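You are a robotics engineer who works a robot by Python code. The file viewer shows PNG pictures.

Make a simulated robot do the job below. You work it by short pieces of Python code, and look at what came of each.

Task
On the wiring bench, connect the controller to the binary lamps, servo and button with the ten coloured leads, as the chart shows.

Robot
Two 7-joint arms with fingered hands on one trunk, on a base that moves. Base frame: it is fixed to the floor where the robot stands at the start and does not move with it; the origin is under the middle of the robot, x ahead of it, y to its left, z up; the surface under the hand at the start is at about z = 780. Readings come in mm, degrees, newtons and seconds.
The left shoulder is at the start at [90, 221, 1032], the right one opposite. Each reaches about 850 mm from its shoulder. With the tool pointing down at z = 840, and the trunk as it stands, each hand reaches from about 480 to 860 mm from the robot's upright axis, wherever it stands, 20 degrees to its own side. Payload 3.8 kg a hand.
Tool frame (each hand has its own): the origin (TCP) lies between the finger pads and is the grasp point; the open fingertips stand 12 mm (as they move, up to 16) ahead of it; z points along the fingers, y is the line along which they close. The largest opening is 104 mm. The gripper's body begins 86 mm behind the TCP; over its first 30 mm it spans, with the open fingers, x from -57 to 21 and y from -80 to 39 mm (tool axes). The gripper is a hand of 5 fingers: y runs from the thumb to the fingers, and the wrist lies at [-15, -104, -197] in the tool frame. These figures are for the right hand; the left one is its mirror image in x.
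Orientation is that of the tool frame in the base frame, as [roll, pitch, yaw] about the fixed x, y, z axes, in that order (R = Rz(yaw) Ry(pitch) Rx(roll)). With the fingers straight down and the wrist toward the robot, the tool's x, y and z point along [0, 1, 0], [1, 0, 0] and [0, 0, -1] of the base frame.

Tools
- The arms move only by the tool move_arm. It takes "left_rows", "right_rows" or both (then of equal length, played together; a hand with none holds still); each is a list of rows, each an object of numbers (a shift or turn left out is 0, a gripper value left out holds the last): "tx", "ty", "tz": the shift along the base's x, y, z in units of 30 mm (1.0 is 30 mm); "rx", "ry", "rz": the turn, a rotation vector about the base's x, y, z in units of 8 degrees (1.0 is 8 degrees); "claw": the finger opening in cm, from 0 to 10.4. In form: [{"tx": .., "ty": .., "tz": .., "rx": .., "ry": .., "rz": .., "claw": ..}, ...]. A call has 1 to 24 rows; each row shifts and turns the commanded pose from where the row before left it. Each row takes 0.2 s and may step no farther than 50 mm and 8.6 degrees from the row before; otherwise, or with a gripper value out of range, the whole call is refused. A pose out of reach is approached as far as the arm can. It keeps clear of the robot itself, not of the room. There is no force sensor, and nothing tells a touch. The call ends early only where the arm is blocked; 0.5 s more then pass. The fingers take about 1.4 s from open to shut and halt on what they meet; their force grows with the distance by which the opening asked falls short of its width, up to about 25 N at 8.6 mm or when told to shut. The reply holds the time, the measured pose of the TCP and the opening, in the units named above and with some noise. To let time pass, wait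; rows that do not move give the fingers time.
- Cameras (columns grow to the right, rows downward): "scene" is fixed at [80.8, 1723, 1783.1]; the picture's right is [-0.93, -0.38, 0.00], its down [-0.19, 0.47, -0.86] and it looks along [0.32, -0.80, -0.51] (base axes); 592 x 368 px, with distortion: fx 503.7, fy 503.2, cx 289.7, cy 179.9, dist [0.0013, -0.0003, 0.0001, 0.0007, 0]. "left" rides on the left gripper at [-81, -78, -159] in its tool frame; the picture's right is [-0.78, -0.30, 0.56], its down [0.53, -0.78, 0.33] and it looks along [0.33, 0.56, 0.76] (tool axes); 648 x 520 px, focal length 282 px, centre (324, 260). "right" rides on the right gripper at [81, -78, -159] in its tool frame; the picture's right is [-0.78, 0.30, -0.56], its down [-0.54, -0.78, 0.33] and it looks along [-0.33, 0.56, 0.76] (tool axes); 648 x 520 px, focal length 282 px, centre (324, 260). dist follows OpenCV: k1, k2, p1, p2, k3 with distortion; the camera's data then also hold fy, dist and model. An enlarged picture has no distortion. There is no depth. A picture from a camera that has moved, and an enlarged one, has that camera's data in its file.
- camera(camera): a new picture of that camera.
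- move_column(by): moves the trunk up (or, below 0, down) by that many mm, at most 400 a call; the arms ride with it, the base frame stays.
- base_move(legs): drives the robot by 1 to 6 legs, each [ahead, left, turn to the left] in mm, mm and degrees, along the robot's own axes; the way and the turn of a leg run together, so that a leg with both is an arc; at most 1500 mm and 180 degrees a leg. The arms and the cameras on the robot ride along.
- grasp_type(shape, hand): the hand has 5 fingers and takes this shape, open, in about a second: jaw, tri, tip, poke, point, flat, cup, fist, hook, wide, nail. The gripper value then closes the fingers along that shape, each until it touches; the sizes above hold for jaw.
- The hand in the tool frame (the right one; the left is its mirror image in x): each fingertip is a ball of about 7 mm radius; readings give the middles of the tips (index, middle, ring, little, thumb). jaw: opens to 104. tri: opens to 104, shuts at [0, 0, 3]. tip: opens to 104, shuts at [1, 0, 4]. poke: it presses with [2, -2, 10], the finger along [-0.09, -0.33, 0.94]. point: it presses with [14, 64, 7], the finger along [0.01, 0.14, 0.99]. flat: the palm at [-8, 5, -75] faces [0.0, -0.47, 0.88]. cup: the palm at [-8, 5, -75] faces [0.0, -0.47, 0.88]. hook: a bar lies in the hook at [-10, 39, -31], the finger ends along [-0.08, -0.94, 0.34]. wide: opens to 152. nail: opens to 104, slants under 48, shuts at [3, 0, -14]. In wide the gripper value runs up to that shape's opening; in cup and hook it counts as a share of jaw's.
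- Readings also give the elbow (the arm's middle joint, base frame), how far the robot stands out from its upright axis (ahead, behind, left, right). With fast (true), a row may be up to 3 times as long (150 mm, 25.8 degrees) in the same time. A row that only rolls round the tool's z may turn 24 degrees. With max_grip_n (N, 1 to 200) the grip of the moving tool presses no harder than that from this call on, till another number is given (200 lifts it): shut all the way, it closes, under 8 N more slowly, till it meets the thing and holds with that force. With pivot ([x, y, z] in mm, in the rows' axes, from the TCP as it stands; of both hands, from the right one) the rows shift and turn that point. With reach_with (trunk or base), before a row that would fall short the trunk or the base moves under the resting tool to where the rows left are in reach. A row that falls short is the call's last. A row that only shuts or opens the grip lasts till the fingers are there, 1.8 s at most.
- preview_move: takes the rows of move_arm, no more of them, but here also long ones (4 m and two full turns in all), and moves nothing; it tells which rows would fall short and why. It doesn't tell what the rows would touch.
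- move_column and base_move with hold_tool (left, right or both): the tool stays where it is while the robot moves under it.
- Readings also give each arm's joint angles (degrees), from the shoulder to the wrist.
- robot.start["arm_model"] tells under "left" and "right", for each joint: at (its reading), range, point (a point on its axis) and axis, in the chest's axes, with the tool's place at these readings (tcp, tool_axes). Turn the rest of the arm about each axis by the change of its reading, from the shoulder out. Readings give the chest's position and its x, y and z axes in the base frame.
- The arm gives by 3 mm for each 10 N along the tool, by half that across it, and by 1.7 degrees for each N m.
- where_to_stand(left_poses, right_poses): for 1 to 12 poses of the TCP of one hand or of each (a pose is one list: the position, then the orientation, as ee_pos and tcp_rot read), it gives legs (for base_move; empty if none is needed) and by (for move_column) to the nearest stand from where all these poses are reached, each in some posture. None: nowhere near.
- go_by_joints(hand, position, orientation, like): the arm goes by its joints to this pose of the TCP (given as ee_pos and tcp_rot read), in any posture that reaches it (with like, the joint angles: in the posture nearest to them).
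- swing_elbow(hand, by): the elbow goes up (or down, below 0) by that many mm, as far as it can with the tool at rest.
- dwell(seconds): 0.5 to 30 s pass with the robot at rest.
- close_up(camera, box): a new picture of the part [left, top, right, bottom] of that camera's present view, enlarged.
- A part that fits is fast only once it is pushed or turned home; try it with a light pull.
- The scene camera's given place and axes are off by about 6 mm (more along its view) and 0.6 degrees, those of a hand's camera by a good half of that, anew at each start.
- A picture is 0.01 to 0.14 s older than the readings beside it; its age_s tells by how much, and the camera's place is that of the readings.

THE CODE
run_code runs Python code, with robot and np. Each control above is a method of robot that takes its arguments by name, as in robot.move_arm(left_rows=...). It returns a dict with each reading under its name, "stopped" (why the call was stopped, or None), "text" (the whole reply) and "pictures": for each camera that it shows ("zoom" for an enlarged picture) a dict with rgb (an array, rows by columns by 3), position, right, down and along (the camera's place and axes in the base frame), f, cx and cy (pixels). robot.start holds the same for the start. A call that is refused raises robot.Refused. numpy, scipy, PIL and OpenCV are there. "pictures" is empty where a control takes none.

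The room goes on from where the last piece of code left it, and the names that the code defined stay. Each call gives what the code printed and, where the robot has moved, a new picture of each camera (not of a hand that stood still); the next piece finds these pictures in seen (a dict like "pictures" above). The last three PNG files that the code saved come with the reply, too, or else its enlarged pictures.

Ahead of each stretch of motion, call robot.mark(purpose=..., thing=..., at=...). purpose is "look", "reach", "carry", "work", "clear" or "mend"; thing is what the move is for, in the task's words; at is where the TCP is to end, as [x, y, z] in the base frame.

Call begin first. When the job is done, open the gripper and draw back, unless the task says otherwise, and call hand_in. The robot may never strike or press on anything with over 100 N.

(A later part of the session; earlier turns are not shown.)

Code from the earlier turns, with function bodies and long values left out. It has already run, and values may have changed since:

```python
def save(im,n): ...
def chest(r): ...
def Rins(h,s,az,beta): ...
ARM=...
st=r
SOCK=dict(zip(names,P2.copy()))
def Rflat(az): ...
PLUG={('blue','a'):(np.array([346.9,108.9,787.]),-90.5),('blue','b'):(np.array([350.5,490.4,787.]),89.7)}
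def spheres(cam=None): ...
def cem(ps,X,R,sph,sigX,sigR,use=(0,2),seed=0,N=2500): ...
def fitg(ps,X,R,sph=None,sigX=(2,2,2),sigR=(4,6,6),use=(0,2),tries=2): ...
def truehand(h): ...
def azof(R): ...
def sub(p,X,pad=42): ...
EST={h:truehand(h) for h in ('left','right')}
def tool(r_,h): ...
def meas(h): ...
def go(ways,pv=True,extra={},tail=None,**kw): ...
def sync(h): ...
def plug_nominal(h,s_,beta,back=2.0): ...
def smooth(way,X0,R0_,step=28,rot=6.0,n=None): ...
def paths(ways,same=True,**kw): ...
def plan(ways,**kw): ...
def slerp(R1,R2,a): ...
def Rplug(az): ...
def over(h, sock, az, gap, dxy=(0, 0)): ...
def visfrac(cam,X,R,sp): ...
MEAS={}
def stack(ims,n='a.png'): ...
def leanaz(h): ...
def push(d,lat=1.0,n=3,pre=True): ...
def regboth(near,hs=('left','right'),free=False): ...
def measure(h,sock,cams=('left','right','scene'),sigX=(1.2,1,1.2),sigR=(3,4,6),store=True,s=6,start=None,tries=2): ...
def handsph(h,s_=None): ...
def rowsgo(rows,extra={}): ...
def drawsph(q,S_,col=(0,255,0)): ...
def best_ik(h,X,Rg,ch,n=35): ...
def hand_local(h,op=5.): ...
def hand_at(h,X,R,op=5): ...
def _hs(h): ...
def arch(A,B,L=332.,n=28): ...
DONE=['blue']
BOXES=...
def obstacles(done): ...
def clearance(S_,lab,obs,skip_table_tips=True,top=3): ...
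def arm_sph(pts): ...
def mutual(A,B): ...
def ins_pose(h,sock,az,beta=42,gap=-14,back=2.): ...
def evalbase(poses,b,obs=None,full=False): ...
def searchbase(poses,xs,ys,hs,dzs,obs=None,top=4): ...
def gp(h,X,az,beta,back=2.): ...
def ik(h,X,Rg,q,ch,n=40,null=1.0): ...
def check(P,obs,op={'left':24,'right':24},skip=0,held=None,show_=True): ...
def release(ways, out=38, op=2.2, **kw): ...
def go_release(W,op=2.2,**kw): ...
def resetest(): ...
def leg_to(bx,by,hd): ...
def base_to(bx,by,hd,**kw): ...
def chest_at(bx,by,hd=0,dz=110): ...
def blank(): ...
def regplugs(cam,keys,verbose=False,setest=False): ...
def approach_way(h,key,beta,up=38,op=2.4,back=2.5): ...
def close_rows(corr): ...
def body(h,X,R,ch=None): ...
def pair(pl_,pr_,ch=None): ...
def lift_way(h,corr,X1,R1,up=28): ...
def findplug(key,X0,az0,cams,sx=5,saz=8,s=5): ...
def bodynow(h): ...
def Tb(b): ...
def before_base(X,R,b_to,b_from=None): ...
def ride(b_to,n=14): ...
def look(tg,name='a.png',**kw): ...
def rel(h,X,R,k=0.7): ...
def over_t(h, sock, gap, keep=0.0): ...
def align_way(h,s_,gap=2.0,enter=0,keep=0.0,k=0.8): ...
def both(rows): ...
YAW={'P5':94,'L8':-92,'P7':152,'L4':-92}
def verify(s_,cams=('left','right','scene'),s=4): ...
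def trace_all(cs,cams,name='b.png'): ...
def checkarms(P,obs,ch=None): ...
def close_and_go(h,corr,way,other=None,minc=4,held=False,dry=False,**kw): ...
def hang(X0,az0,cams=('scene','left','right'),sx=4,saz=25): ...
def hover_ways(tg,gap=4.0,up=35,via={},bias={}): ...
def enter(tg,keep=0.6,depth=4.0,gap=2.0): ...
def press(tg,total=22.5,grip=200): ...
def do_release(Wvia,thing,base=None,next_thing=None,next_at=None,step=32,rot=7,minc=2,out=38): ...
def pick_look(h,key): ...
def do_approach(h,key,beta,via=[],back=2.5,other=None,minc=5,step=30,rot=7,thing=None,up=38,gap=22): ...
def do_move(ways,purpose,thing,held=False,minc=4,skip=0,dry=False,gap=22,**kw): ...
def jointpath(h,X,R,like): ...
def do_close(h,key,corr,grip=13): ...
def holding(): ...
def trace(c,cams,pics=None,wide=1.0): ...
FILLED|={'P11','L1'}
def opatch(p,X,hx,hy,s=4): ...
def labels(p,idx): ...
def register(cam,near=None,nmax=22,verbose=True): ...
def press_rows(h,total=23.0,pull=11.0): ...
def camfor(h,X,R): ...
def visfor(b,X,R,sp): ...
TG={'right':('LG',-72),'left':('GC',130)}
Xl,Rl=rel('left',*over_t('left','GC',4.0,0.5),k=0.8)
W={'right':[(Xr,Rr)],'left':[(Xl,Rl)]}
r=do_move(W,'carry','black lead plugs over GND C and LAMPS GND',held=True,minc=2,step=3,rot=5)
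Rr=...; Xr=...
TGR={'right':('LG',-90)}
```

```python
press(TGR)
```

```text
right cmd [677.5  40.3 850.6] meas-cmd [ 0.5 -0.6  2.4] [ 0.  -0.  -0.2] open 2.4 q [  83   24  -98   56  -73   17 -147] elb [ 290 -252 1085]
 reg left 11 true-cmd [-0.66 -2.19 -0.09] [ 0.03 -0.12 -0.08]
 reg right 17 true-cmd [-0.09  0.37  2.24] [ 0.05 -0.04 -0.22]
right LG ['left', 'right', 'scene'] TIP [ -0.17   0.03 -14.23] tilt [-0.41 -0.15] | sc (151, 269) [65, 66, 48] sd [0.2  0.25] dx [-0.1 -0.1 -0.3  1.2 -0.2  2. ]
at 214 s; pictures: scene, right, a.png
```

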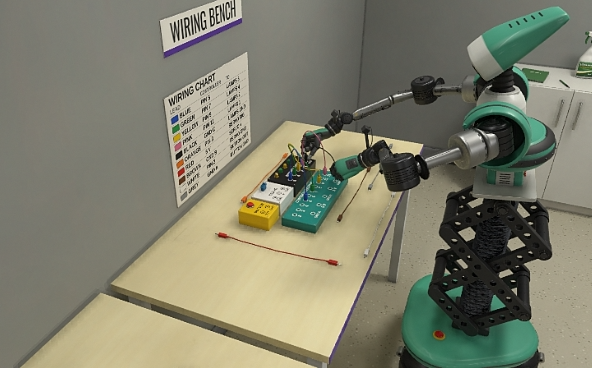

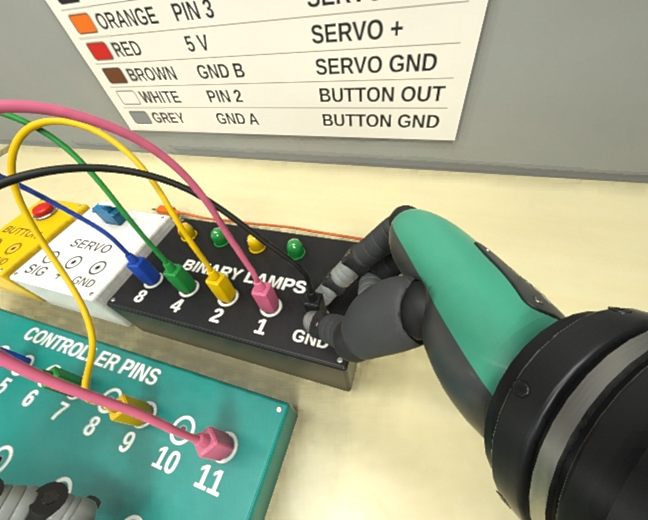

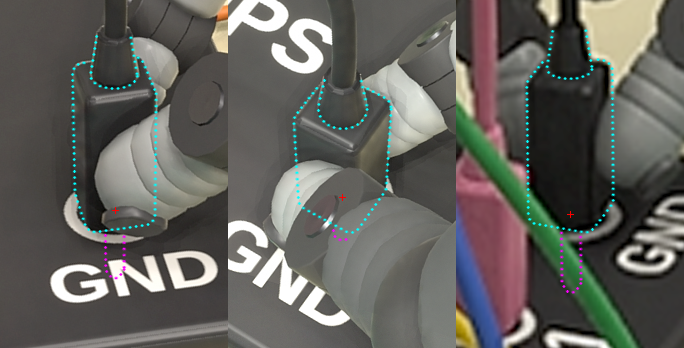

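```python
sp=handsph('left'); obs=obstacles(DONE)
Rb=gp('right',*PLUG[('brown','a')],44)[2]
for X in ([600,-50,890],[560,-60,890],[540,-60,880],[520,-70,880]):
    for a in (0,0.15,0.3):
        R=slerp(EST['right'][1],Rb,a); X=np.array(X,float); b=camfor('right',X,R)
        q,err,mg,pts=ik('right',X,R,np.array(st['right_joint angles'],float),chest(st),n=30,null=0.3)
        print(X,a,b['position'].round(),visfor(b,MEAS['left']['X'],MEAS['left']['R'],np.vstack([sp,hand_at('right',X,R,22)[0][:-2]])), round(mutual(hand_at('right',X,R,22)[0],bodynow('left'))),q.round(),round(mg))
blank()
```

```text
[600. -50. 890.] 0 [ 511. -101. 1062.] ([[98, 355], [135, 382]], np.float64(0.85), [True, True, True]) 157 [  84.   51.  -94.   87.  -92.   19. -130.] 42
[600. -50. 890.] 0.15 [ 512.  -59. 1070.] ([[54, 334], [92, 363]], np.float64(0.88), [True, True, True]) 142 [  89.   48.  -97.   90. -111.   31. -116.] 50
[600. -50. 890.] 0.3 [ 513.  -17. 1068.] ([[6, 309], [45, 342]], np.float64(0.88), [True, True, True]) 104 [  96.   43. -102.   90. -119.   43. -111.] 45
[560. -60. 890.] 0 [ 471. -111. 1062.] ([[124, 308], [154, 338]], np.float64(0.79), [True, True, True]) 156 [  85.   58.  -97.   98. -102.   18. -119.] 46
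[560. -60. 890.] 0.15 [ 472.  -69. 1070.] ([[87, 281], [116, 316]], np.float64(0.76), [True, True, True]) 139 [  92.   55. -101.  101. -118.   31. -108.] 43
[560. -60. 890.] 0.3 [ 473.  -27. 1068.] ([[48, 248], [76, 288]], np.float64(0.82), [True, True, True]) 97 [  98.   50. -105.  101. -123.   44. -105.] 41
[540. -60. 880.] 0 [ 451. -111. 1052.] ([[132, 283], [161, 316]], np.float64(0.79), [True, True, True]) 152 [  84.   61.  -99.  102. -111.   16. -112.] 42
[540. -60. 880.] 0.15 [ 452.  -69. 1060.] ([[99, 254], [127, 291]], np.float64(0.76), [True, True, True]) 135 [  92.   57. -102.  105. -123.   30. -103.] 39
[540. -60. 880.] 0.3 [ 453.  -27. 1058.] ([[66, 218], [91, 262]], np.float64(0.73), [False, True, True]) 91 [  98.   52. -107.  106. -127.   44. -100.] 37
[520. -70. 880.] 0 [ 431. -121. 1052.] ([[138, 264], [165, 297]], np.float64(0.79), [True, True, True]) 161 [  84.   65.  -99.  106. -114.   16. -110.] 38
[520. -70. 880.] 0.15 [ 432.  -79. 1060.] ([[106, 232], [132, 270]], np.float64(0.73), [True, True, True]) 145 [  92.   61. -104.  110. -125.   30. -101.] 34
[520. -70. 880.] 0.3 [ 433.  -37. 1058.] ([[75, 191], [97, 238]], np.float64(0.73), [True, True, True]) 101 [ 100.   55. -109.  111. -129.   44.  -99.] 33
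at 214 s; pictures: a.png
```

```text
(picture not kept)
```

```python
R=slerp(EST['right'][1],Rb,0.1)
FILLED|={'LG'}; YAW['LG']=-90
if do_release({'right':[(np.array([590,-50,892.]),R)]},'black lead plug in LAMPS GND'):
    TGL={'left':('GC',130)}
    look(TGL,sigX=(1.5,1.5,1.5),sigR=(6,6,8))
```

```text
clear(7 rows): right/thumb lmp 23@1; right/index plug L1 46@1; right/thumb cord pink 52@1; right/thumb ctl 93@4; right/index table 99@5; hands/  140@1
arms: {'gap': (133, 0), 'obs': ((147, 'table', 'j6'), 'right', 0), 'mg': (26, 'right', 0), 'err': (np.float64(0.0), 'right', 6)}
right cmd [590. -50. 892.] meas-cmd [ 0.1 -0.3  0.5] [0.5 0.  0.1] open 23.4 q [ 106   48 -121   93 -105   16 -108] elb [ 237 -359 1176]
 reg left 10 true-cmd [-0.6  -2.46 -0.43] [ 0.06 -0.1  -0.04]
 reg right 17 true-cmd [-0.24 -0.11  1.71] [ 0.44 -0.11  0.07]
left GC ['left', 'right'] TIP [ 0.5  -2.85  3.06] tilt [-1.37 -1.56] | sc (120, 169) [54, 80] sd [0.17 0.23] dx [ 0.7 -2.2  1.6  6.   1.7 -0.5]
at 217 s; pictures: scene, right, a.png
```

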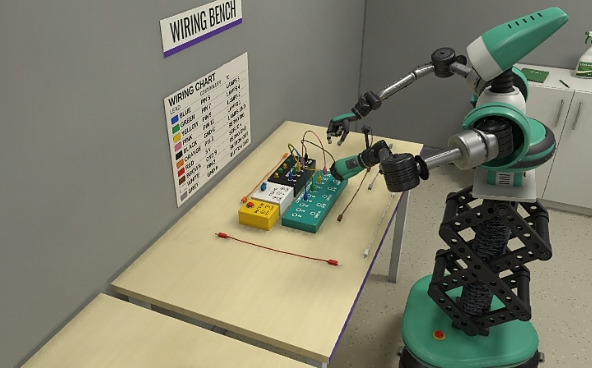

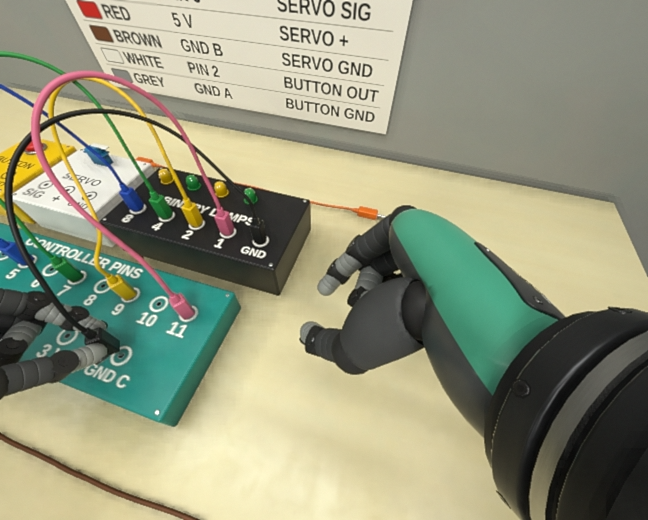

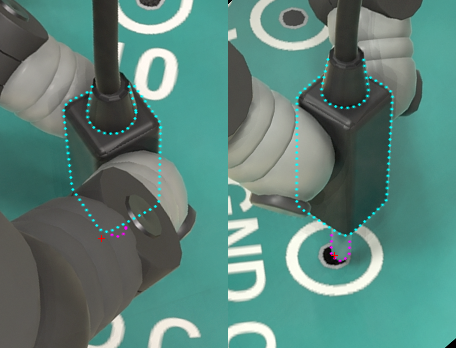

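```python
look(TGL,sigX=(1.5,1.5,1.5),sigR=(4,4,6))
enter(TGL,keep=0.5,depth=3.5)
```

```text
reg left 10 true-cmd [-0.6  -2.46 -0.43] [ 0.06 -0.1  -0.04]
 reg right 17 true-cmd [-0.24 -0.11  1.71] [ 0.44 -0.11  0.07]
left GC ['left', 'right'] TIP [ 0.5  -2.83  3.11] tilt [-1.41 -1.44] | sc (121, 169) [45, 82] sd [0.15 0.22] dx [ 0.   0.  -0.   0.  -0.1 -1.1]
left cmd [528.7 124.4 848.4] meas-cmd [-0.7 -1.5  0.3] [ 0.1  0.3 -0. ] open 9.4 q [  81   40 -101  112   14  -70  152] elb [ 245  447 1080]
 reg left 12 true-cmd [-0.56 -1.51  0.1 ] [-0.01  0.33 -0.03]
 reg right 18 true-cmd [-0.47  0.17  2.  ] [ 0.41 -0.02  0.13]
left GC ['left', 'right'] TIP [-0.2  -0.12 -2.74] tilt [-1.04 -2.16] | sc (119, 170) [51, 84] sd [0.16 0.22] dx [ 0.1  0.1 -0.3 -0.8  1.1 -0.2]
at 218 s; pictures: scene, left, a.png
```

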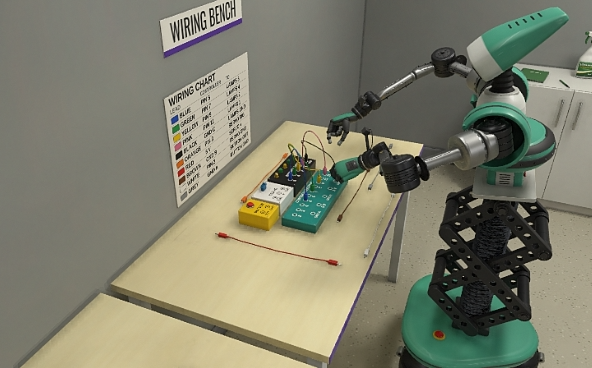

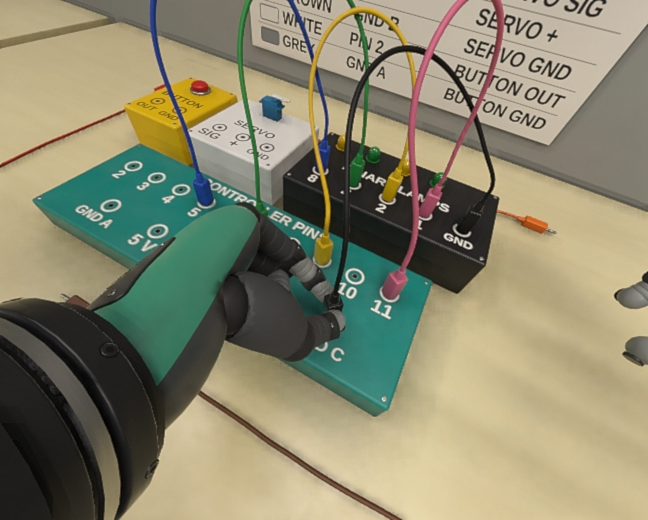

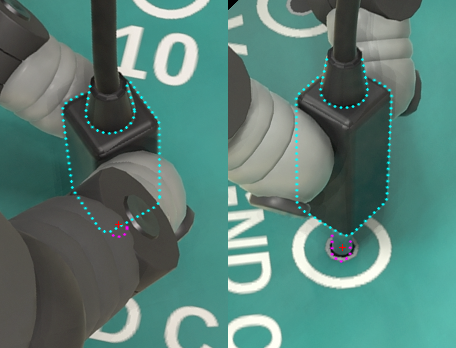

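```python
press(TGL)
ims=[verify(s_) for s_ in ('P9','P11','LG','L1','L2')]
save(np.hstack(ims),'b.png')
```

```text
left cmd [528.3 123.7 836.4] meas-cmd [-1.5 -1.9  0.3] [0.  0.1 0. ] open 7.1 q [  80   40 -102  111   12  -70  153] elb [ 245  448 1079]
 reg left 11 true-cmd [-0.73 -2.08  0.98] [-0.02  0.09 -0.  ]
 reg right 15 true-cmd [ 0.01 -0.03  1.83] [0.43 0.   0.13]
left GC ['left', 'right'] TIP [ -0.37  -0.9  -13.89] tilt [ 0.33 -1.84] | sc (95, 166) [46, 68] sd [0.25 0.39] dx [-0.5  0.1 -0.   1.1  0.5  1.9]
P9 ['left', 'right', 'scene'] tip [  0.2  -0.  -14.1] tilt [ 1.3 -0.6] yaw 149 (210, 347)
P11 ['left', 'right', 'scene'] tip [  0.1  -0.2 -14.2] tilt [ 0.2 -1.2] yaw 144 (201, 337)
LG ['left', 'right', 'scene'] tip [  0.1   0.1 -14.2] tilt [-0.   0.1] yaw -86 (184, 345)
L1 ['left', 'right', 'scene'] tip [  0.1   0.1 -14. ] tilt [0.4 0.5] yaw -88 (178, 347)
L2 ['left', 'right', 'scene'] tip [ -0.    0.  -14.2] tilt [-1.4  0.5] yaw -95 (204, 352)
at 221 s; pictures: scene, left, a.png, b.png
```

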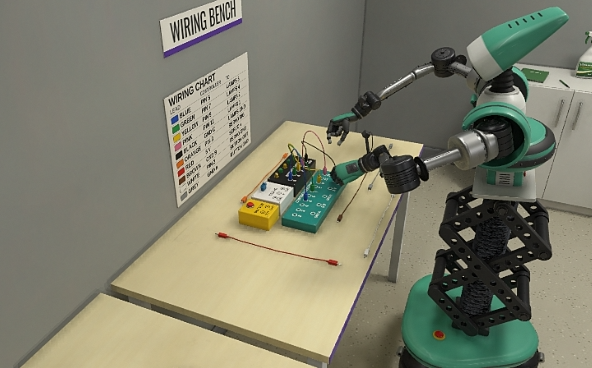

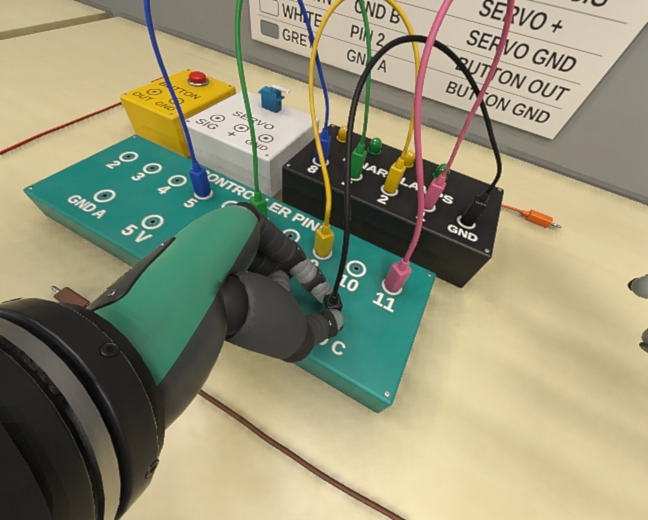

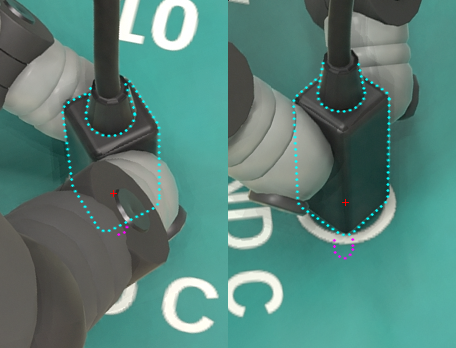

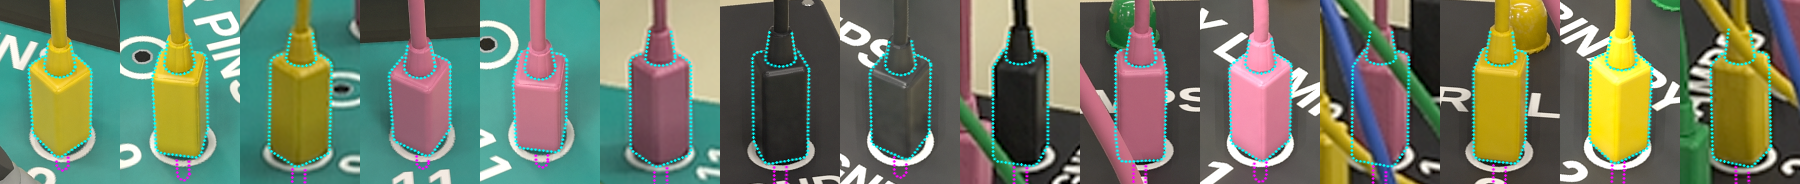

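```python
DONE.append('black'); FILLED|={'GC'}; YAW['GC']=130
trace_all(['pink','black','yellow','green','blue'],('left','right','scene'),'b.png')
print({k:v.round() for k,v in SOCK.items()})
```

```text
pink cost 283 top [ 630.  116. 1004.]
black cost 134 top [637. 144. 966.]
yellow cost 238 top [697. 185. 971.]
green cost 170 top [668. 230. 992.]
blue cost 197 top [ 630.  275. 1000.]
{'P2': array([590., 390., 816.]), 'P3': array([590., 356., 816.]), 'P4': array([589., 322., 816.]), 'P5': array([588., 288., 816.]), 'P6': array([588., 254., 816.]), 'P7': array([587., 220., 816.]), 'P8': array([586., 186., 816.]), 'P9': array([586., 152., 816.]), 'P10': array([585., 118., 816.]), 'P11': array([584.,  84., 816.]), 'GA': array([536., 358., 816.]), '5V': array([534., 298., 816.]), 'GB': array([533., 238., 816.]), '3V': array([532., 178., 816.]), 'GC': array([531., 118., 816.]), 'OUT': array([685., 443., 836.]), 'BG': array([685., 407., 836.]), 'SIG': array([683., 345., 836.]), 'S+': array([683., 310., 836.]), 'SG': array([682., 276., 836.]), 'L8': array([681., 205., 836.]), 'L4': array([680., 165., 836.]), 'L2': array([679., 125., 836.]), 'L1': array([678.,  85., 836.]), 'LG': array([678.,  45., 836.])}
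at 221 s; pictures: b.png
```

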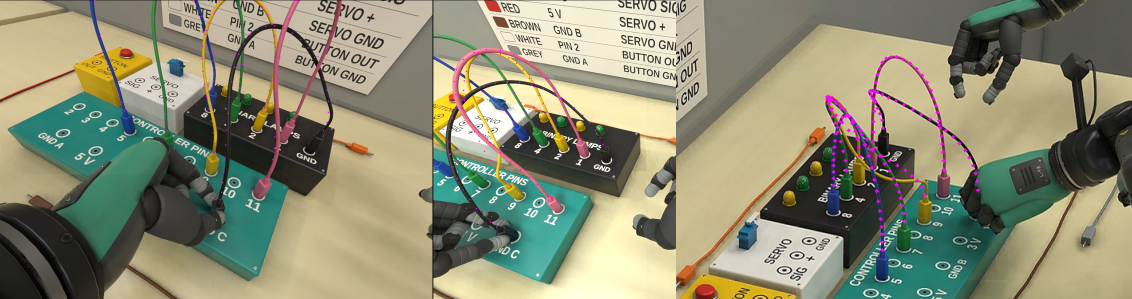

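```python
print(BOXES)
obs=obstacles(DONE)
for h,key in (('right',('brown','a')),('left',('brown','b'))):
    _,X,R=gp(h,*PLUG[key],44); print(h,clearance(*hand_at(h,X,R,24),obs))
for az in (60,75,90,105,120):
    X,R=ins_pose('left','SG',az,44); print('SG',az,clearance(*hand_at('left',X,R,22),obs))
for az in (-120,-130,-140,-150,-160,-170,180):
    X,R=ins_pose('right','GB',az,44); print('GB',az,clearance(*hand_at('right',X,R,22),obs), [round(mutual(hand_at('right',X,R,22)[0],hand_at('left',*ins_pose('left','SG',a,44),22)[0])) for a in (75,90,105)])
blank()
```

```text
{'ctl': ([498, 53, 0], [625, 421, 816]), 'btn': ([652, 383, 0], [766, 467, 836]), 'srv': ([650, 251, 0], [764, 369, 836]), 'lmp': ([647, 15, 0], [761, 234, 836]), 'servo': ([738, 296, 0], [754, 324, 876]), 'table': ([290, -365, 700], [1100, 800, 780.8])}
right [(28, 'table', 'middle'), (54, 'ctl', 'palm'), (113, 'plug GC', 'palm')]
left [(6, 'ctl', 'index'), (28, 'table', 'middle'), (90, 'plug P5', 'index')]
SG 60 [(-7, 'servo', 'ring'), (8, 'srv', 'index'), (30, 'lmp', 'index')]
SG 75 [(8, 'servo', 'ring'), (8, 'srv', 'index'), (34, 'lmp', 'index')]
SG 90 [(8, 'srv', 'index'), (17, 'servo', 'index'), (32, 'btn', 'little')]
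SG 105 [(8, 'srv', 'index'), (23, 'servo', 'index'), (30, 'cord blue', 'palm')]
SG 120 [(7, 'cord blue', 'palm'), (8, 'srv', 'index'), (28, 'servo', 'index')]
GB -120 [(8, 'ctl', 'index'), (19, 'plug P7', 'index'), (25, 'cord black', 'palm')] [115, 109, 103]
GB -130 [(8, 'ctl', 'index'), (23, 'plug P7', 'index'), (31, 'cord green', 'index')] [118, 112, 106]
GB -140 [(8, 'ctl', 'index'), (28, 'plug P7', 'index'), (36, 'cord green', 'index')] [121, 115, 103]
GB -150 [(8, 'ctl', 'index'), (31, 'plug P7', 'index'), (40, 'cord green', 'index')] [125, 118, 87]
GB -160 [(8, 'ctl', 'index'), (34, 'plug P7', 'index'), (44, 'cord green', 'index')] [126, 114, 69]
GB -170 [(8, 'ctl', 'index'), (37, 'plug P7', 'index'), (44, 'table', 'little')] [122, 98, 51]
GB 180 [(8, 'ctl', 'index'), (40, 'plug P7', 'index'), (44, 'table', 'little')] [106, 81, 34]
at 221 s; pictures: a.png
```

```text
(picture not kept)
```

```python
picks=[gp('right',*PLUG[('brown','a')],44),gp('left',*PLUG[('brown','b')],44),('right',np.array([430,10,880.]),Rins('right',-1,-120,44))]
insp=[('left',*ins_pose('left','SG',100,44,-22)),('left',*ins_pose('left','SG',100,44,80)),('right',*ins_pose('right','GB',-140,44,-22)),('right',*ins_pose('right','GB',-140,44,90))]
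b0=st['robot x, y, heading']
print(evalbase(picks+insp,(*b0,110),obs)); print(evalbase(picks,(*b0,110),obs))
res=searchbase(picks+insp,[-60,-30,0,30],[60,100,140,180],[-10,0,10],[110],obs,top=8)
blank()
```

```text
(-99, None)
(-99, None)
   (1, (-60, 180, -10, 110), [(19, 100), (16, 100), (1, 174), (63, 61), (70, 101), (16, 118), (22, 206)])
   (-99, (-60, 60, -10, 110), None)
   (-99, (-60, 60, 0, 110), None)
   (-99, (-60, 100, -10, 110), None)
   (-99, (-60, 100, 0, 110), None)
   (-99, (-60, 140, -10, 110), None)
   (-99, (-60, 140, 0, 110), None)
   (-99, (-60, 180, 0, 110), None)
at 221 s; pictures: a.png
```

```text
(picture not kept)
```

```python
for b in [(*b0,110),(-30,130,0,110),(-60,180,0,110)]:
    print(b)
    for p in picks+insp:
        o=evalbase([p],b,obs,full=True); print('   ',p[0],p[1].round(),o if o is None else (o[0][0],o[0][1],o[0][2]))
blank()
```

```text
(-29.4, 54.6, 0.8, 110)
    right [446. -68. 791.] (18, 100, array([  98,   11, -128,   99, -132,   97,  -94]))
    left [452. 305. 791.] (19, 100, array([  88,   40, -117,  110,   23,  -96,   69]))
    right [430.  10. 880.] None
    left [681. 281. 846.] (52, 61, array([ 65,  38, -60,  54,  98, -34,  16]))
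    left [681. 281. 948.] (62, 101, array([ 74,  44, -63,  64,  93, -41,  30]))
    right [530. 236. 826.] (10, 118, array([  89,  -13, -117,   70, -147,   77,   -9]))
    right [530. 236. 938.] (15, 206, array([ 102,   -8, -108,   80, -138,   84,  -14]))
(-30, 130, 0, 110)
    right [446. -68. 791.] (18, 100, array([  98,   24, -129,  107, -142,   96,  -98]))
    left [452. 305. 791.] (17, 100, array([  94,   23, -123,  104,   35,  -98,   78]))
    right [430.  10. 880.] None
    left [681. 281. 846.] (59, 61, array([ 69,  37, -71,  61,  89, -27,  35]))
    left [681. 281. 948.] (65, 101, array([ 77,  42, -70,  70,  83, -36,  46]))
    right [530. 236. 826.] (18, 118, array([  97,   -2, -123,   86, -146,   76,   -2]))
    right [530. 236. 938.] (26, 206, array([ 109,    3, -115,   95, -136,   80,   -9]))
(-60, 180, 0, 110)
    right [446. -68. 791.] (17, 100, array([  98,   33, -128,  104, -147,   90, -104]))
    left [452. 305. 791.] (19, 100, array([  93,   13, -121,   92,   40,  -96,   76]))
    right [430.  10. 880.] None
    left [681. 281. 846.] (46, 61, array([ 75,  26, -77,  48,  94, -25,  33]))
    left [681. 281. 948.] (54, 101, array([ 82,  31, -75,  59,  84, -35,  47]))
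    right [530. 236. 826.] (17, 118, array([  99,    5, -126,   88, -147,   70,   -2]))
    right [530. 236. 938.] (26, 206, array([ 110,   11, -117,   98, -138,   75,  -11]))
at 221 s; pictures: a.png
```

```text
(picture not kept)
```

```python
for X in ([455,5,880.],[480,5,880.],[440,5,880.]):
    for az in (-80,-90,-100,-110):
        p=('right',np.array(X),Rins('right',-1,az,44)); o=evalbase([p],(*b0,110),obs,full=True); print(X,az,o if o is None else (o[0][0],o[0][1],o[0][2]),clearance(*hand_at(*p,6),obs,top=1))
blank()
```

```text
[455, 5, 880.0] -80 (29, 173, array([  83,   62,  -98,  115, -117,   20, -109])) [(75, 'ctl', 'index')]
[455, 5, 880.0] -90 (21, 173, array([  70,   63,  -86,  121, -143,   29,  -83])) [(75, 'ctl', 'index')]
[455, 5, 880.0] -100 (6, 173, array([  65,   61,  -82,  125, -158,   41,  -66])) [(76, 'ctl', 'index')]
[455, 5, 880.0] -110 None [(78, 'ctl', 'index')]
[480, 5, 880.0] -80 (34, 173, array([  81,   59,  -95,  110, -109,   20, -118])) [(68, 'ctl', 'index')]
[480, 5, 880.0] -90 (27, 173, array([  71,   60,  -85,  116, -137,   28,  -89])) [(69, 'ctl', 'index')]
[480, 5, 880.0] -100 (10, 173, array([  65,   59,  -80,  120, -154,   39,  -70])) [(71, 'ctl', 'index')]
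[480, 5, 880.0] -110 None [(72, 'ctl', 'index')]
[440, 5, 880.0] -80 (25, 173, array([  83,   64,  -99,  119, -122,   20, -104])) [(82, 'ctl', 'index')]
[440, 5, 880.0] -90 (19, 173, array([  65,   64,  -81,  124, -145,   31,  -83])) [(82, 'ctl', 'index')]
[440, 5, 880.0] -100 (3, 173, array([  65,   63,  -84,  128, -161,   41,  -63])) [(83, 'ctl', 'index')]
[440, 5, 880.0] -110 None [(84, 'ctl', 'index')]
at 221 s; pictures: a.png
```

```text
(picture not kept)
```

```python
ims=[]
for key in (('brown','a'),('brown','b')):
    print(PLUG[key],[ (c,round(visfrac(c,PLUG[key][0],Rflat(PLUG[key][1]),spheres()),2)) for c in ('left','right','scene')])
    try: ims.append(findplug(key,*PLUG[key],('left','right','scene'),sx=2,saz=3))
    except Exception as e: print('x',e)
save(np.hstack(ims),'a.png')
def rel_and_go(hrel,via,other,purpose,thing,step=32,rot=7,dry=False,minc=4,gap=25,out=38):
    obs=obstacles(DONE); W=release({h:via[h] for h in hrel},out=out); W.update(other); P=paths(W,step=step,rot=rot)
    o=check(P,obs,op={'left':23,'right':23},skip=1); w=checkarms(P,obs); rows=plan(W,step=step,rot=rot)
    for k in rows: rows[k]=[{'claw':2.2} if k[:-5] in hrel else {'tx':0.0}]+rows[k]
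    t_=robot.preview_move(**rows)['text']; sh=[l for l in t_.split('\n') if 'short' in l]; print(len(rows[k]),sh)
    if dry or sh or o[0][1][0]<minc or w['gap'][0]<gap or w['obs'][0][0]<minc: print('NOT MOVED'); return None
    h=list(other)[0] if other else hrel[0]
    robot.mark(purpose=purpose,thing=thing,at=np.array(W[h][-1][0],float).tolist()); return rowsgo(rows)
Rlb=gp('left',*PLUG[('brown','b')],44)[2]
viaL=[(np.array([440,300,915.]),slerp(EST['left'][1],Rlb,0.15)),(np.array([440,400,920.]),slerp(EST['left'][1],Rlb,0.5))]
aw=approach_way('right',('brown','a'),44)
rel_and_go(['left'],{'left':viaL},{'right':[aw[0]]},'clear','black',dry=True)
```

```text
(array([445.74, -72.15, 786.9 ]), np.float64(-90.85960444969896)) [('left', 0), ('right', 0), ('scene', np.float64(0.0))]
('brown', 'a') [] [445.74 -72.15 786.9 ] -90.9 sc (0, 0) [] dx [0. 0. 0. 0. 0. 0.]
x need at least one array to concatenate
(array([452.23, 309.37, 786.93]), np.float64(88.98392089710765)) [('left', np.float64(0.0)), ('right', 0), ('scene', np.float64(1.0))]
('brown', 'b') ['scene'] [452.29 309.63 786.88] 89.0 sc (63, 83) [64] dx [ 0.  -0.1  0.3 -0.  -0.3  0.4]
clear(15 rows): left/thumb plug GC 13@1; left/thumb cord black 15@1; left/index ctl 28@1; right/middle table 66@14; right/palm ctl 76@14; left/index cord green 86@5; right/index lmp 88@1
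arms: {'gap': (119, 3), 'obs': ((138, 'table', 'j6'), 'right', 14), 'mg': (6, 'left', 8), 'err': (np.float64(0.0), 'right', 14)}
16 []
NOT MOVED
at 221 s; pictures: scene, a.png
```

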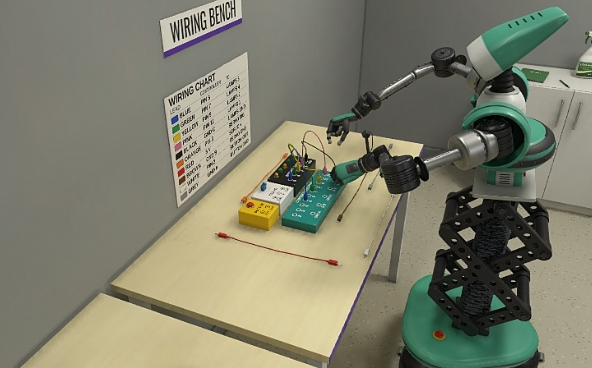

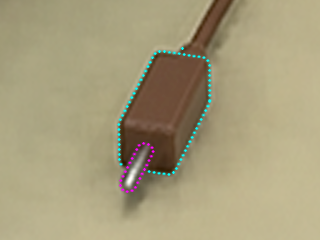

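```python
r=rel_and_go(['left'],{'left':viaL},{'right':[aw[0]]},'reach','brown lead plug')
if r is not None:
    im=findplug(('brown','a'),*PLUG[('brown','a')],('left','right','scene'),sx=2.5,saz=3); save(im,'a.png')
    save(verify('GC'),'b.png')
```

```text
clear(15 rows): left/thumb plug GC 13@1; left/thumb cord black 15@1; left/index ctl 28@1; right/middle table 66@14; right/palm ctl 76@14; left/index cord green 86@5; right/index lmp 88@1
arms: {'gap': (119, 3), 'obs': ((138, 'table', 'j6'), 'right', 14), 'mg': (6, 'left', 8), 'err': (np.float64(0.0), 'right', 14)}
16 []
left cmd [440. 400. 920.] meas-cmd [-0.3 -2.7  0.6] [ 0.3 -0.1  0. ] open 25.4 q [ 102   85 -106  132   36  -70   80] elb [  67  569 1154]
right cmd [445.8 -67.1 828.8] meas-cmd [-0.9 -0.1 -0.9] [-0.   0.1  0.2] open 24.1 q [ 106   11 -129  103 -127   96  -94] elb [ 314 -192 1179]
('brown', 'a') ['right'] [446.51 -73.17 786.26] -90.7 sc (87, 104) [96] dx [ 0.6  0.8  1.  -0.2  0.3  0.1]
GC not seen
at 226 s; pictures: scene, right, left, a.png, b.png
```

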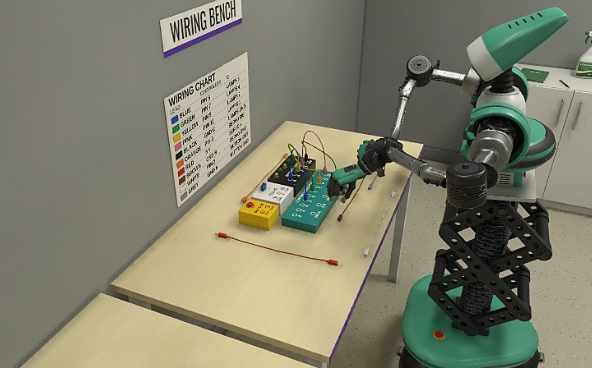

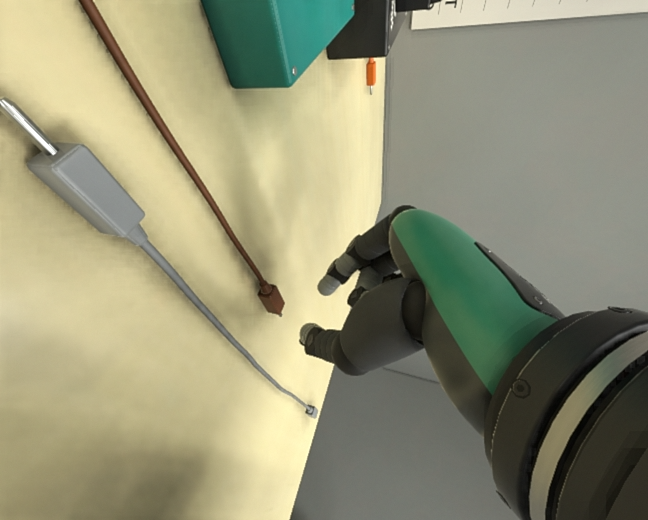

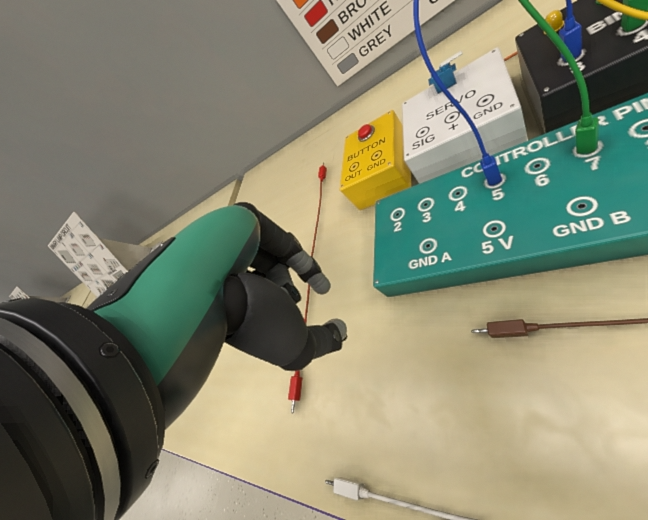

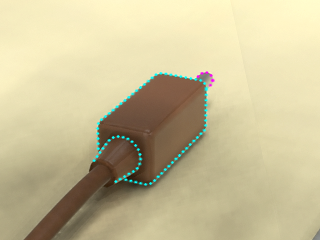

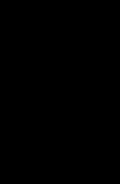

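```python
corr=do_approach('right',('brown','a'),44,up=24)
if corr is not None and np.abs(corr).max()<2.5:
    import shutil; shutil.copy('a.png','b.png')
    ok=do_close('right',('brown','a'),corr); print(ok)
```

```text
clear(6 rows): right/middle table 29@5; right/palm ctl 54@5; right/palm plug GC 113@4; hands/  167@0
arms: {'gap': (159, 0), 'obs': ((101, 'table', 'j6'), 'right', 5), 'mg': (18, 'right', 5), 'err': (np.float64(0.0), 'right', 5)}
left cmd [440. 400. 920.] meas-cmd [-0.3 -2.9  0.8] [ 0.3 -0.1  0. ] open 25.4 q [ 102   85 -106  132   36  -70   80] elb [  69  571 1158]
right cmd [446.6 -68.1 791.8] meas-cmd [-1.   0.2 -0.2] [-0.   0.2 -0.1] open 24.1 q [  98   11 -128   98 -133   97  -95] elb [ 313 -191 1145]
right ('brown', 'a') ball-plug: up 2.8 side 0.0 back 2.3 sc (72, 90) dx [-0.2 -1.6 -1.1  0.1  0.3 -0.2]
corr [-0.01  0.18 -1.26]
right cmd [446.6 -67.9 790.5] meas-cmd [-0.6  0.4  0.8] [-0.   0.1 -0.1] open 5.1 q [  98   11 -128   98 -133   96  -95] elb [ 313 -191 1145]
held? tips [ 0.4 10.6  4.9] [  0.5 -13.    3. ] sc (56, 70) dx [ 0.5 -1.3 -0.2  1.  -0.3 -1.4]
True
at 229 s; pictures: scene, right, b.png, a.png
```

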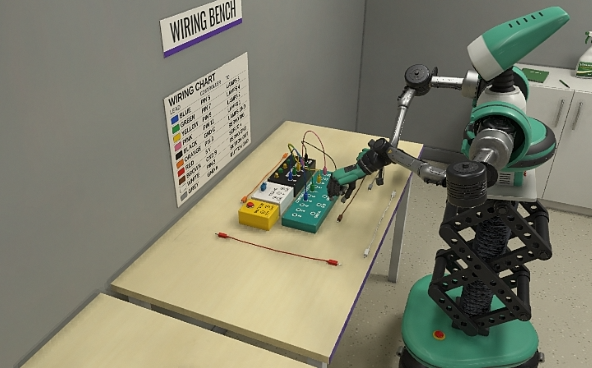

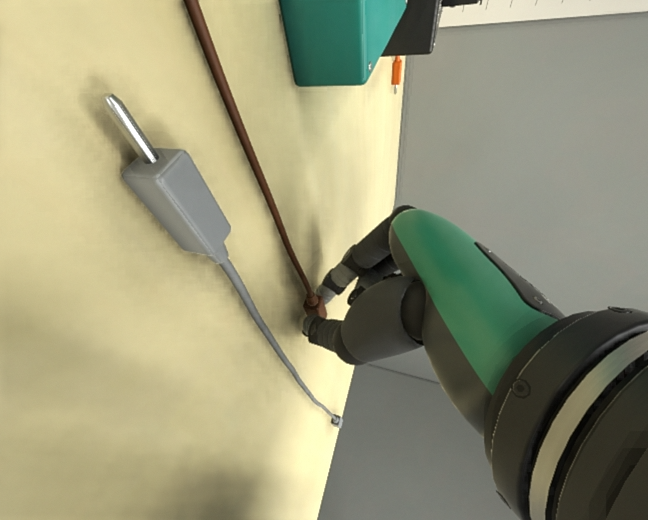

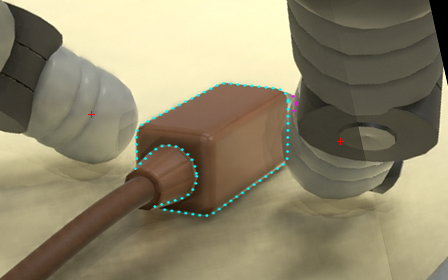

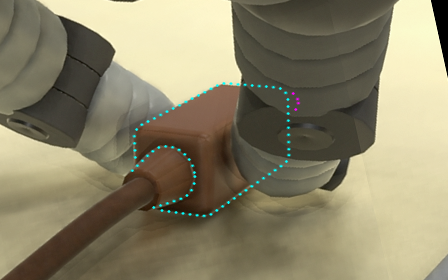

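```python
findplug(('brown','b'),*PLUG[('brown','b')],('left','scene'),sx=2,saz=3)
aw=approach_way('left',('brown','b'),44,up=45)
r=do_move({'left':[aw[0]],'right':lift_way('right',np.zeros(3),[438,0,880],Rins('right',-1,-85,44))},'reach','brown lead plug',step=30,rot=7)
if r is not None:
    im=findplug(('brown','b'),*PLUG[('brown','b')],('left','scene'))
    save(im,'a.png'); f=np.array(st['right_fingertips']); print(f[0],f[4])
    _,X,R=gp('left',*PLUG[('brown','b')],44); print(clearance(*hand_at('left',X,R,24),obstacles(DONE)))
```

```text
('brown', 'b') ['left', 'scene'] [451.31 308.51 786.26] 88.9 sc (116, 221) [111, 7] dx [ 0.6  1.  -1.1  0.1  0.   0.1]
clear(16 rows): left/index ctl 27@15; right/middle table 34@0; right/palm ctl 57@0; left/middle table 73@15; hands/  83@6; left/index plug P5 96@15; left/index cord blue 101@12
arms: {'gap': (83, 6), 'obs': ((108, 'table', 'j6'), 'right', 0), 'mg': (13, 'left', 0), 'err': (np.float64(0.0), 'right', 15)}
left cmd [451.2 303.4 835.8] meas-cmd [-0.9 -1.9 -1.4] [ 0.2 -0.  -0.1] open 23.1 q [  91   42 -114  115   26  -99   66] elb [ 250  456 1122]
right cmd [438.   0. 880.] meas-cmd [-0.6 -0.5 -1.2] [ 0.  -0.1  0.1] open 4.8 q [  92   64 -110  121 -143   19  -79] elb [ 176 -412 1133]
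('brown', 'b') ['left', 'scene'] [452.15 310.46 785.99] 87.5 sc (91, 189) [87, 28] dx [ 0.9 -0.8  2.   1.4  4.5  0.4]
[2.8 9.2 5.2] [  1.4 -13.    3.3]
[(7, 'ctl', 'index'), (28, 'table', 'middle'), (91, 'plug P5', 'index')]
at 233 s; pictures: scene, right, left, a.png
```

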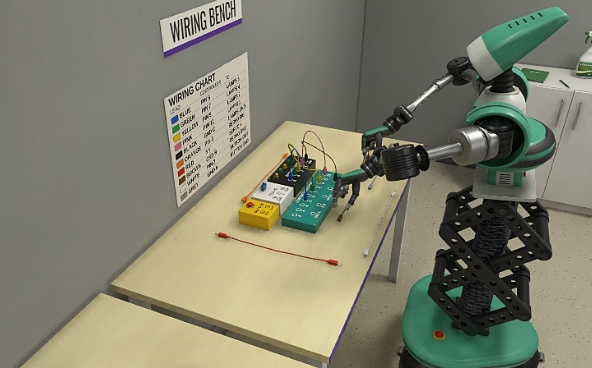

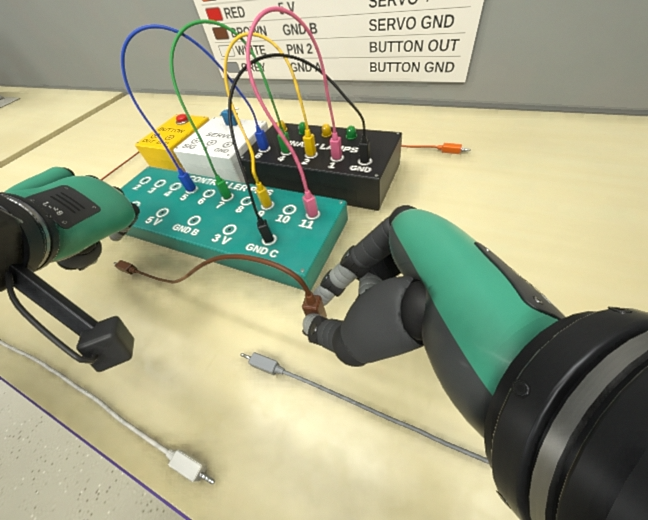

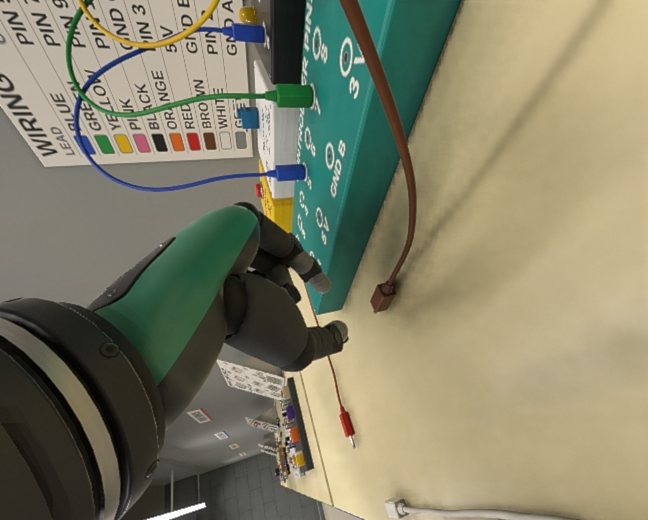

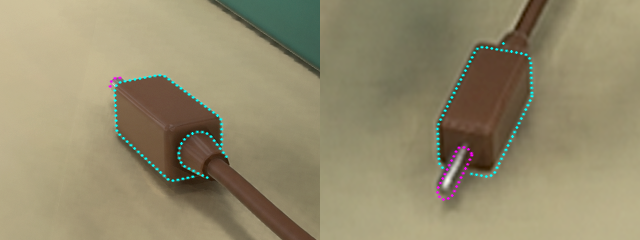

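```python
corr=do_approach('left',('brown','b'),44,up=28)
if corr is not None and np.abs(corr).max()<2.5:
    shutil.copy('a.png','b.png')
    ok=do_close('left',('brown','b'),corr); print(ok)
```

```text
clear(6 rows): left/index ctl 7@3; left/middle table 29@5; left/index plug P5 90@0; hands/  112@0
arms: {'gap': (112, 0), 'obs': ((101, 'table', 'j6'), 'left', 5), 'mg': (18, 'left', 0), 'err': (np.float64(0.0), 'left', 5)}
left cmd [451.9 305.4 791.8] meas-cmd [-1.6 -0.8 -0.7] [0.2 0.1 0.2] open 23.1 q [  88   40 -118  110   22  -96   69] elb [ 251  446 1104]
left ('brown', 'b') ball-plug: up 1.8 side 0.6 back 3.0 sc (68, 84) dx [-0.6  2.   0.2 -0.3  1.6  0.5]
corr [ 0.6   0.43 -0.32]
left cmd [452.5 305.8 791.5] meas-cmd [-2.  -1.5 -0.2] [0.2 0.1 0.2] open 6.9 q [  88   40 -118  110   22  -95   69] elb [ 254  448 1106]
held? tips [-1.3  9.1  4.3] [  1.  -12.8   3.1] sc (50, 65) dx [-0.1  2.2  0.3  1.1  0.4  5.6]
True
at 236 s; pictures: scene, left, b.png, a.png
```

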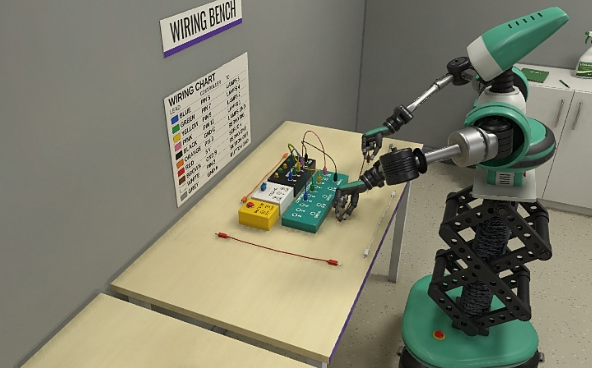

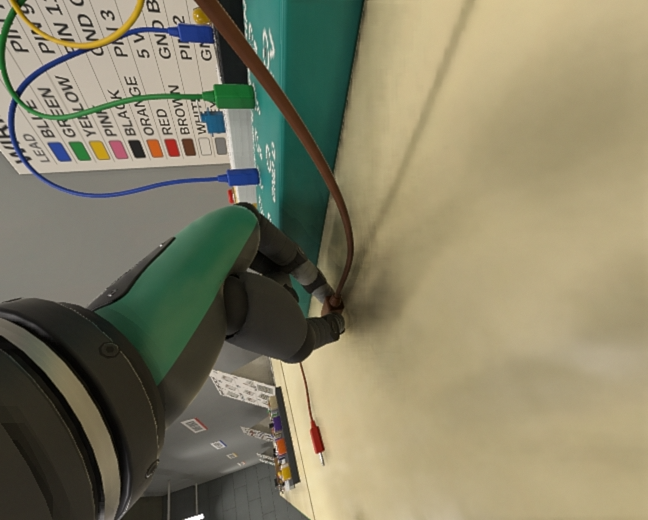

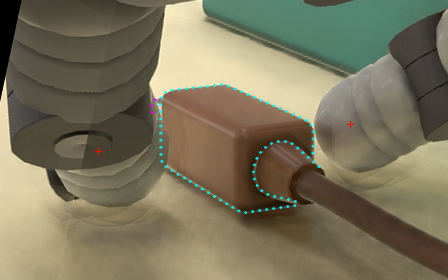

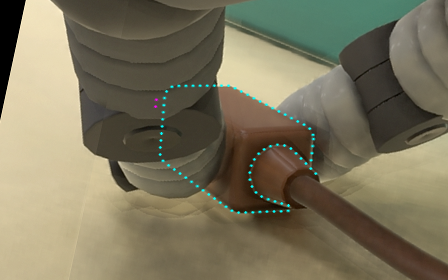

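```python
TG={'left':('SG',100),'right':('GB',-140)}
Xl,Rl=over('left','SG',100,6); Xr,Rr=over('right','GB',-140,6); print(Xl,Xr)
R0l=EST['left'][1]; R0r=EST['right'][1]
W={'left':[(EST['left'][0]+[0,0,30],slerp(R0l,Rl,0.05),None,2.2),(np.array([470,335,900.]),slerp(R0l,Rl,0.55)),(np.array([560,385,950.]),Rl),(np.array([650,365,960.]),Rl),(Xl+[0,8,80],Rl)],
   'right':[(np.array([438,40,885.]),R0r,None,2.2),(np.array([440,130,910.]),slerp(R0r,Rr,0.25)),(np.array([470,205,940.]),slerp(R0r,Rr,0.7)),(np.array([505,235,950.]),Rr),(Xr+[0,0,90],Rr)]}
do_move(W,'carry','brown lead',held=True,dry=True,step=28,rot=7)
P=paths(W,step=28,rot=7)
for a,b in zip(P['left'],P['right']): print(a[0].round(),b[0].round(),round(np.linalg.norm(a[0]-b[0])))
blank()
```

```text
[683.32 280.79 874.62] [530.57 234.56 854.18]
clear(22 rows): span/  2@0; left plug/plug table 6@0; left/index ctl 11@0; left/thumb cord blue 23@21; left/middle table 35@0; left plug/plug ctl 39@3; cord/cord cord blue 41@21
arms: {'gap': (96, 2), 'obs': ((106, 'cord blue', 'j6'), 'left', 21), 'mg': (0, 'right', 10), 'err': (np.float64(1.8), 'right', 10)}
[]
[453. 306. 798.] [438.   5. 881.] 312
[453. 306. 812.] [438.  16. 882.] 298
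[453. 307. 825.] [438.  27. 883.] 286
[456. 312. 837.] [438.  38. 885.] 278
[459. 316. 849.] [438.  53. 889.] 267
[461. 320. 861.] [439.  69. 893.] 254
[464. 325. 873.] [439.  85. 898.] 242
[467. 329. 885.] [439. 101. 902.] 230
[469. 334. 897.] [440. 117. 906.] 219
[481. 341. 906.] [441. 133. 911.] 212
[496. 350. 915.] [446. 145. 916.] 211
[512. 358. 923.] [451. 157. 921.] 210
[527. 367. 932.] [456. 170. 926.] 210
[542. 375. 940.] [461. 182. 931.] 210
[557. 384. 949.] [466. 194. 936.] 211
[582. 380. 952.] [471. 206. 940.] 207
[609. 374. 955.] [480. 213. 943.] 207
[636. 368. 958.] [488. 221. 945.] 209
[656. 352. 959.] [497. 228. 948.] 202
[667. 327. 957.] [506. 235. 950.] 185
[678. 302. 956.] [522. 235. 946.] 169
[683. 289. 955.] [531. 235. 944.] 162
at 236 s; pictures: scene, a.png
```

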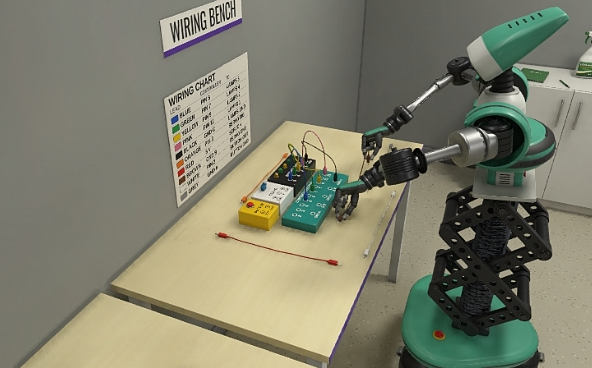

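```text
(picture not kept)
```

```python
def qtrace(P,h,ch=None,every=2):
    ch=ch or chest(st); q=np.array(st[h+'_joint angles'],float)
    for i,p in enumerate(P[h]):
        q,err,mg,pts=ik(h,p[0],p[1],q,ch,n=14,null=0.5)
        if i%every==0 or i==len(P[h])-1: print(i,q.round().astype(int),round(mg),round(err,1),pts[3].round())
print(ARM['right']['lim']); qtrace(P,'right'); blank()
```

```text
[[ -66.  170.]
 [ -23.  147.]
 [-147.  147.]
 [   2.  144.]
 [-164.  164.]
 [-115.  115.]
 [-172.  172.]]
0 [  85   64 -103  121 -140   22  -84] 23 0.0 [ 174. -410. 1117.]
2 [  75   61  -91  121 -139   27  -87] 23 0.0 [ 179. -402. 1091.]
4 [  66   56  -81  122 -144   35  -85] 20 0.0 [ 186. -387. 1062.]
6 [  59   48  -73  123 -152   47  -78] 12 0.0 [ 197. -360. 1029.]
8 [  58   40  -73  123 -160   57  -71] 4 0.0 [ 215. -328. 1012.]
10 [  66   33  -80  120 -164   66  -58] 0 1.8 [ 248. -296. 1026.]
12 [  83   24  -95  116 -161   74  -39] 3 0.0 [ 291. -254. 1087.]
14 [ 102   11 -109  109 -149   77  -18] 15 0.0 [ 313. -189. 1173.]
16 [ 109    1 -113  101 -139   79  -10] 24 0.0 [ 310. -136. 1204.]
18 [ 107   -6 -111   91 -136   85  -10] 17 0.0 [ 306. -102. 1192.]
20 [ 103   -9 -109   81 -136   86  -13] 14 0.0 [ 304.  -86. 1176.]
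21 [ 102   -9 -109   80 -137   85  -14] 14 0.0 [ 304.  -86. 1172.]
at 236 s; pictures: a.png
```

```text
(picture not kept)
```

```python
r=do_move(W,'carry','brown lead',held=True,step=28,rot=7)
if r is not None and holding(): look(TG,sigX=(2,2,2),sigR=(8,8,10))
```

```text
clear(22 rows): span/  2@0; left plug/plug table 6@0; left/index ctl 11@0; left/thumb cord blue 23@21; left/middle table 35@0; left plug/plug ctl 39@3; cord/cord cord blue 41@21
arms: {'gap': (96, 2), 'obs': ((106, 'cord blue', 'j6'), 'left', 21), 'mg': (0, 'right', 10), 'err': (np.float64(1.8), 'right', 10)}
left cmd [683.3 288.8 954.6] meas-cmd [-3.2 -1.4  0.1] [0.1 0.2 0. ] open 8.5 q [ 94  49 -97  70 104 -28  43] elb [ 229  485 1140]
right cmd [530.6 234.6 944.2] meas-cmd [-1.4 -0.4 -0.3] [-0.1  0.1  0.4] open 4.9 q [  90   -6  -98   81 -151   91  -22] elb [ 308  -98 1120]
tip gaps {'left': 21.9, 'right': 22.1}
 reg left 20 true-cmd [-3.06 -1.28  0.93] [0.11 0.22 0.05]
 reg right 18 true-cmd [-1.03  0.63  0.18] [-0.05 -0.07  0.28]
left SG ['left', 'right'] TIP [-2.64  5.63 85.35] tilt [-1.22 -0.98] | sc (95, 149) [60, 47] sd [0.2  0.54] dx [ 0.8 -0.9  1.6 -1.2  0.9 -1.6]
right GB ['right', 'scene'] TIP [-0.33  1.42 95.57] tilt [0.3  0.87] | sc (86, 165) [57, 48] sd [0.22 0.33] dx [ 0.7  0.1  0.6  0.5  0.8 -3.3]
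at 241 s; pictures: scene, right, left, a.png
```

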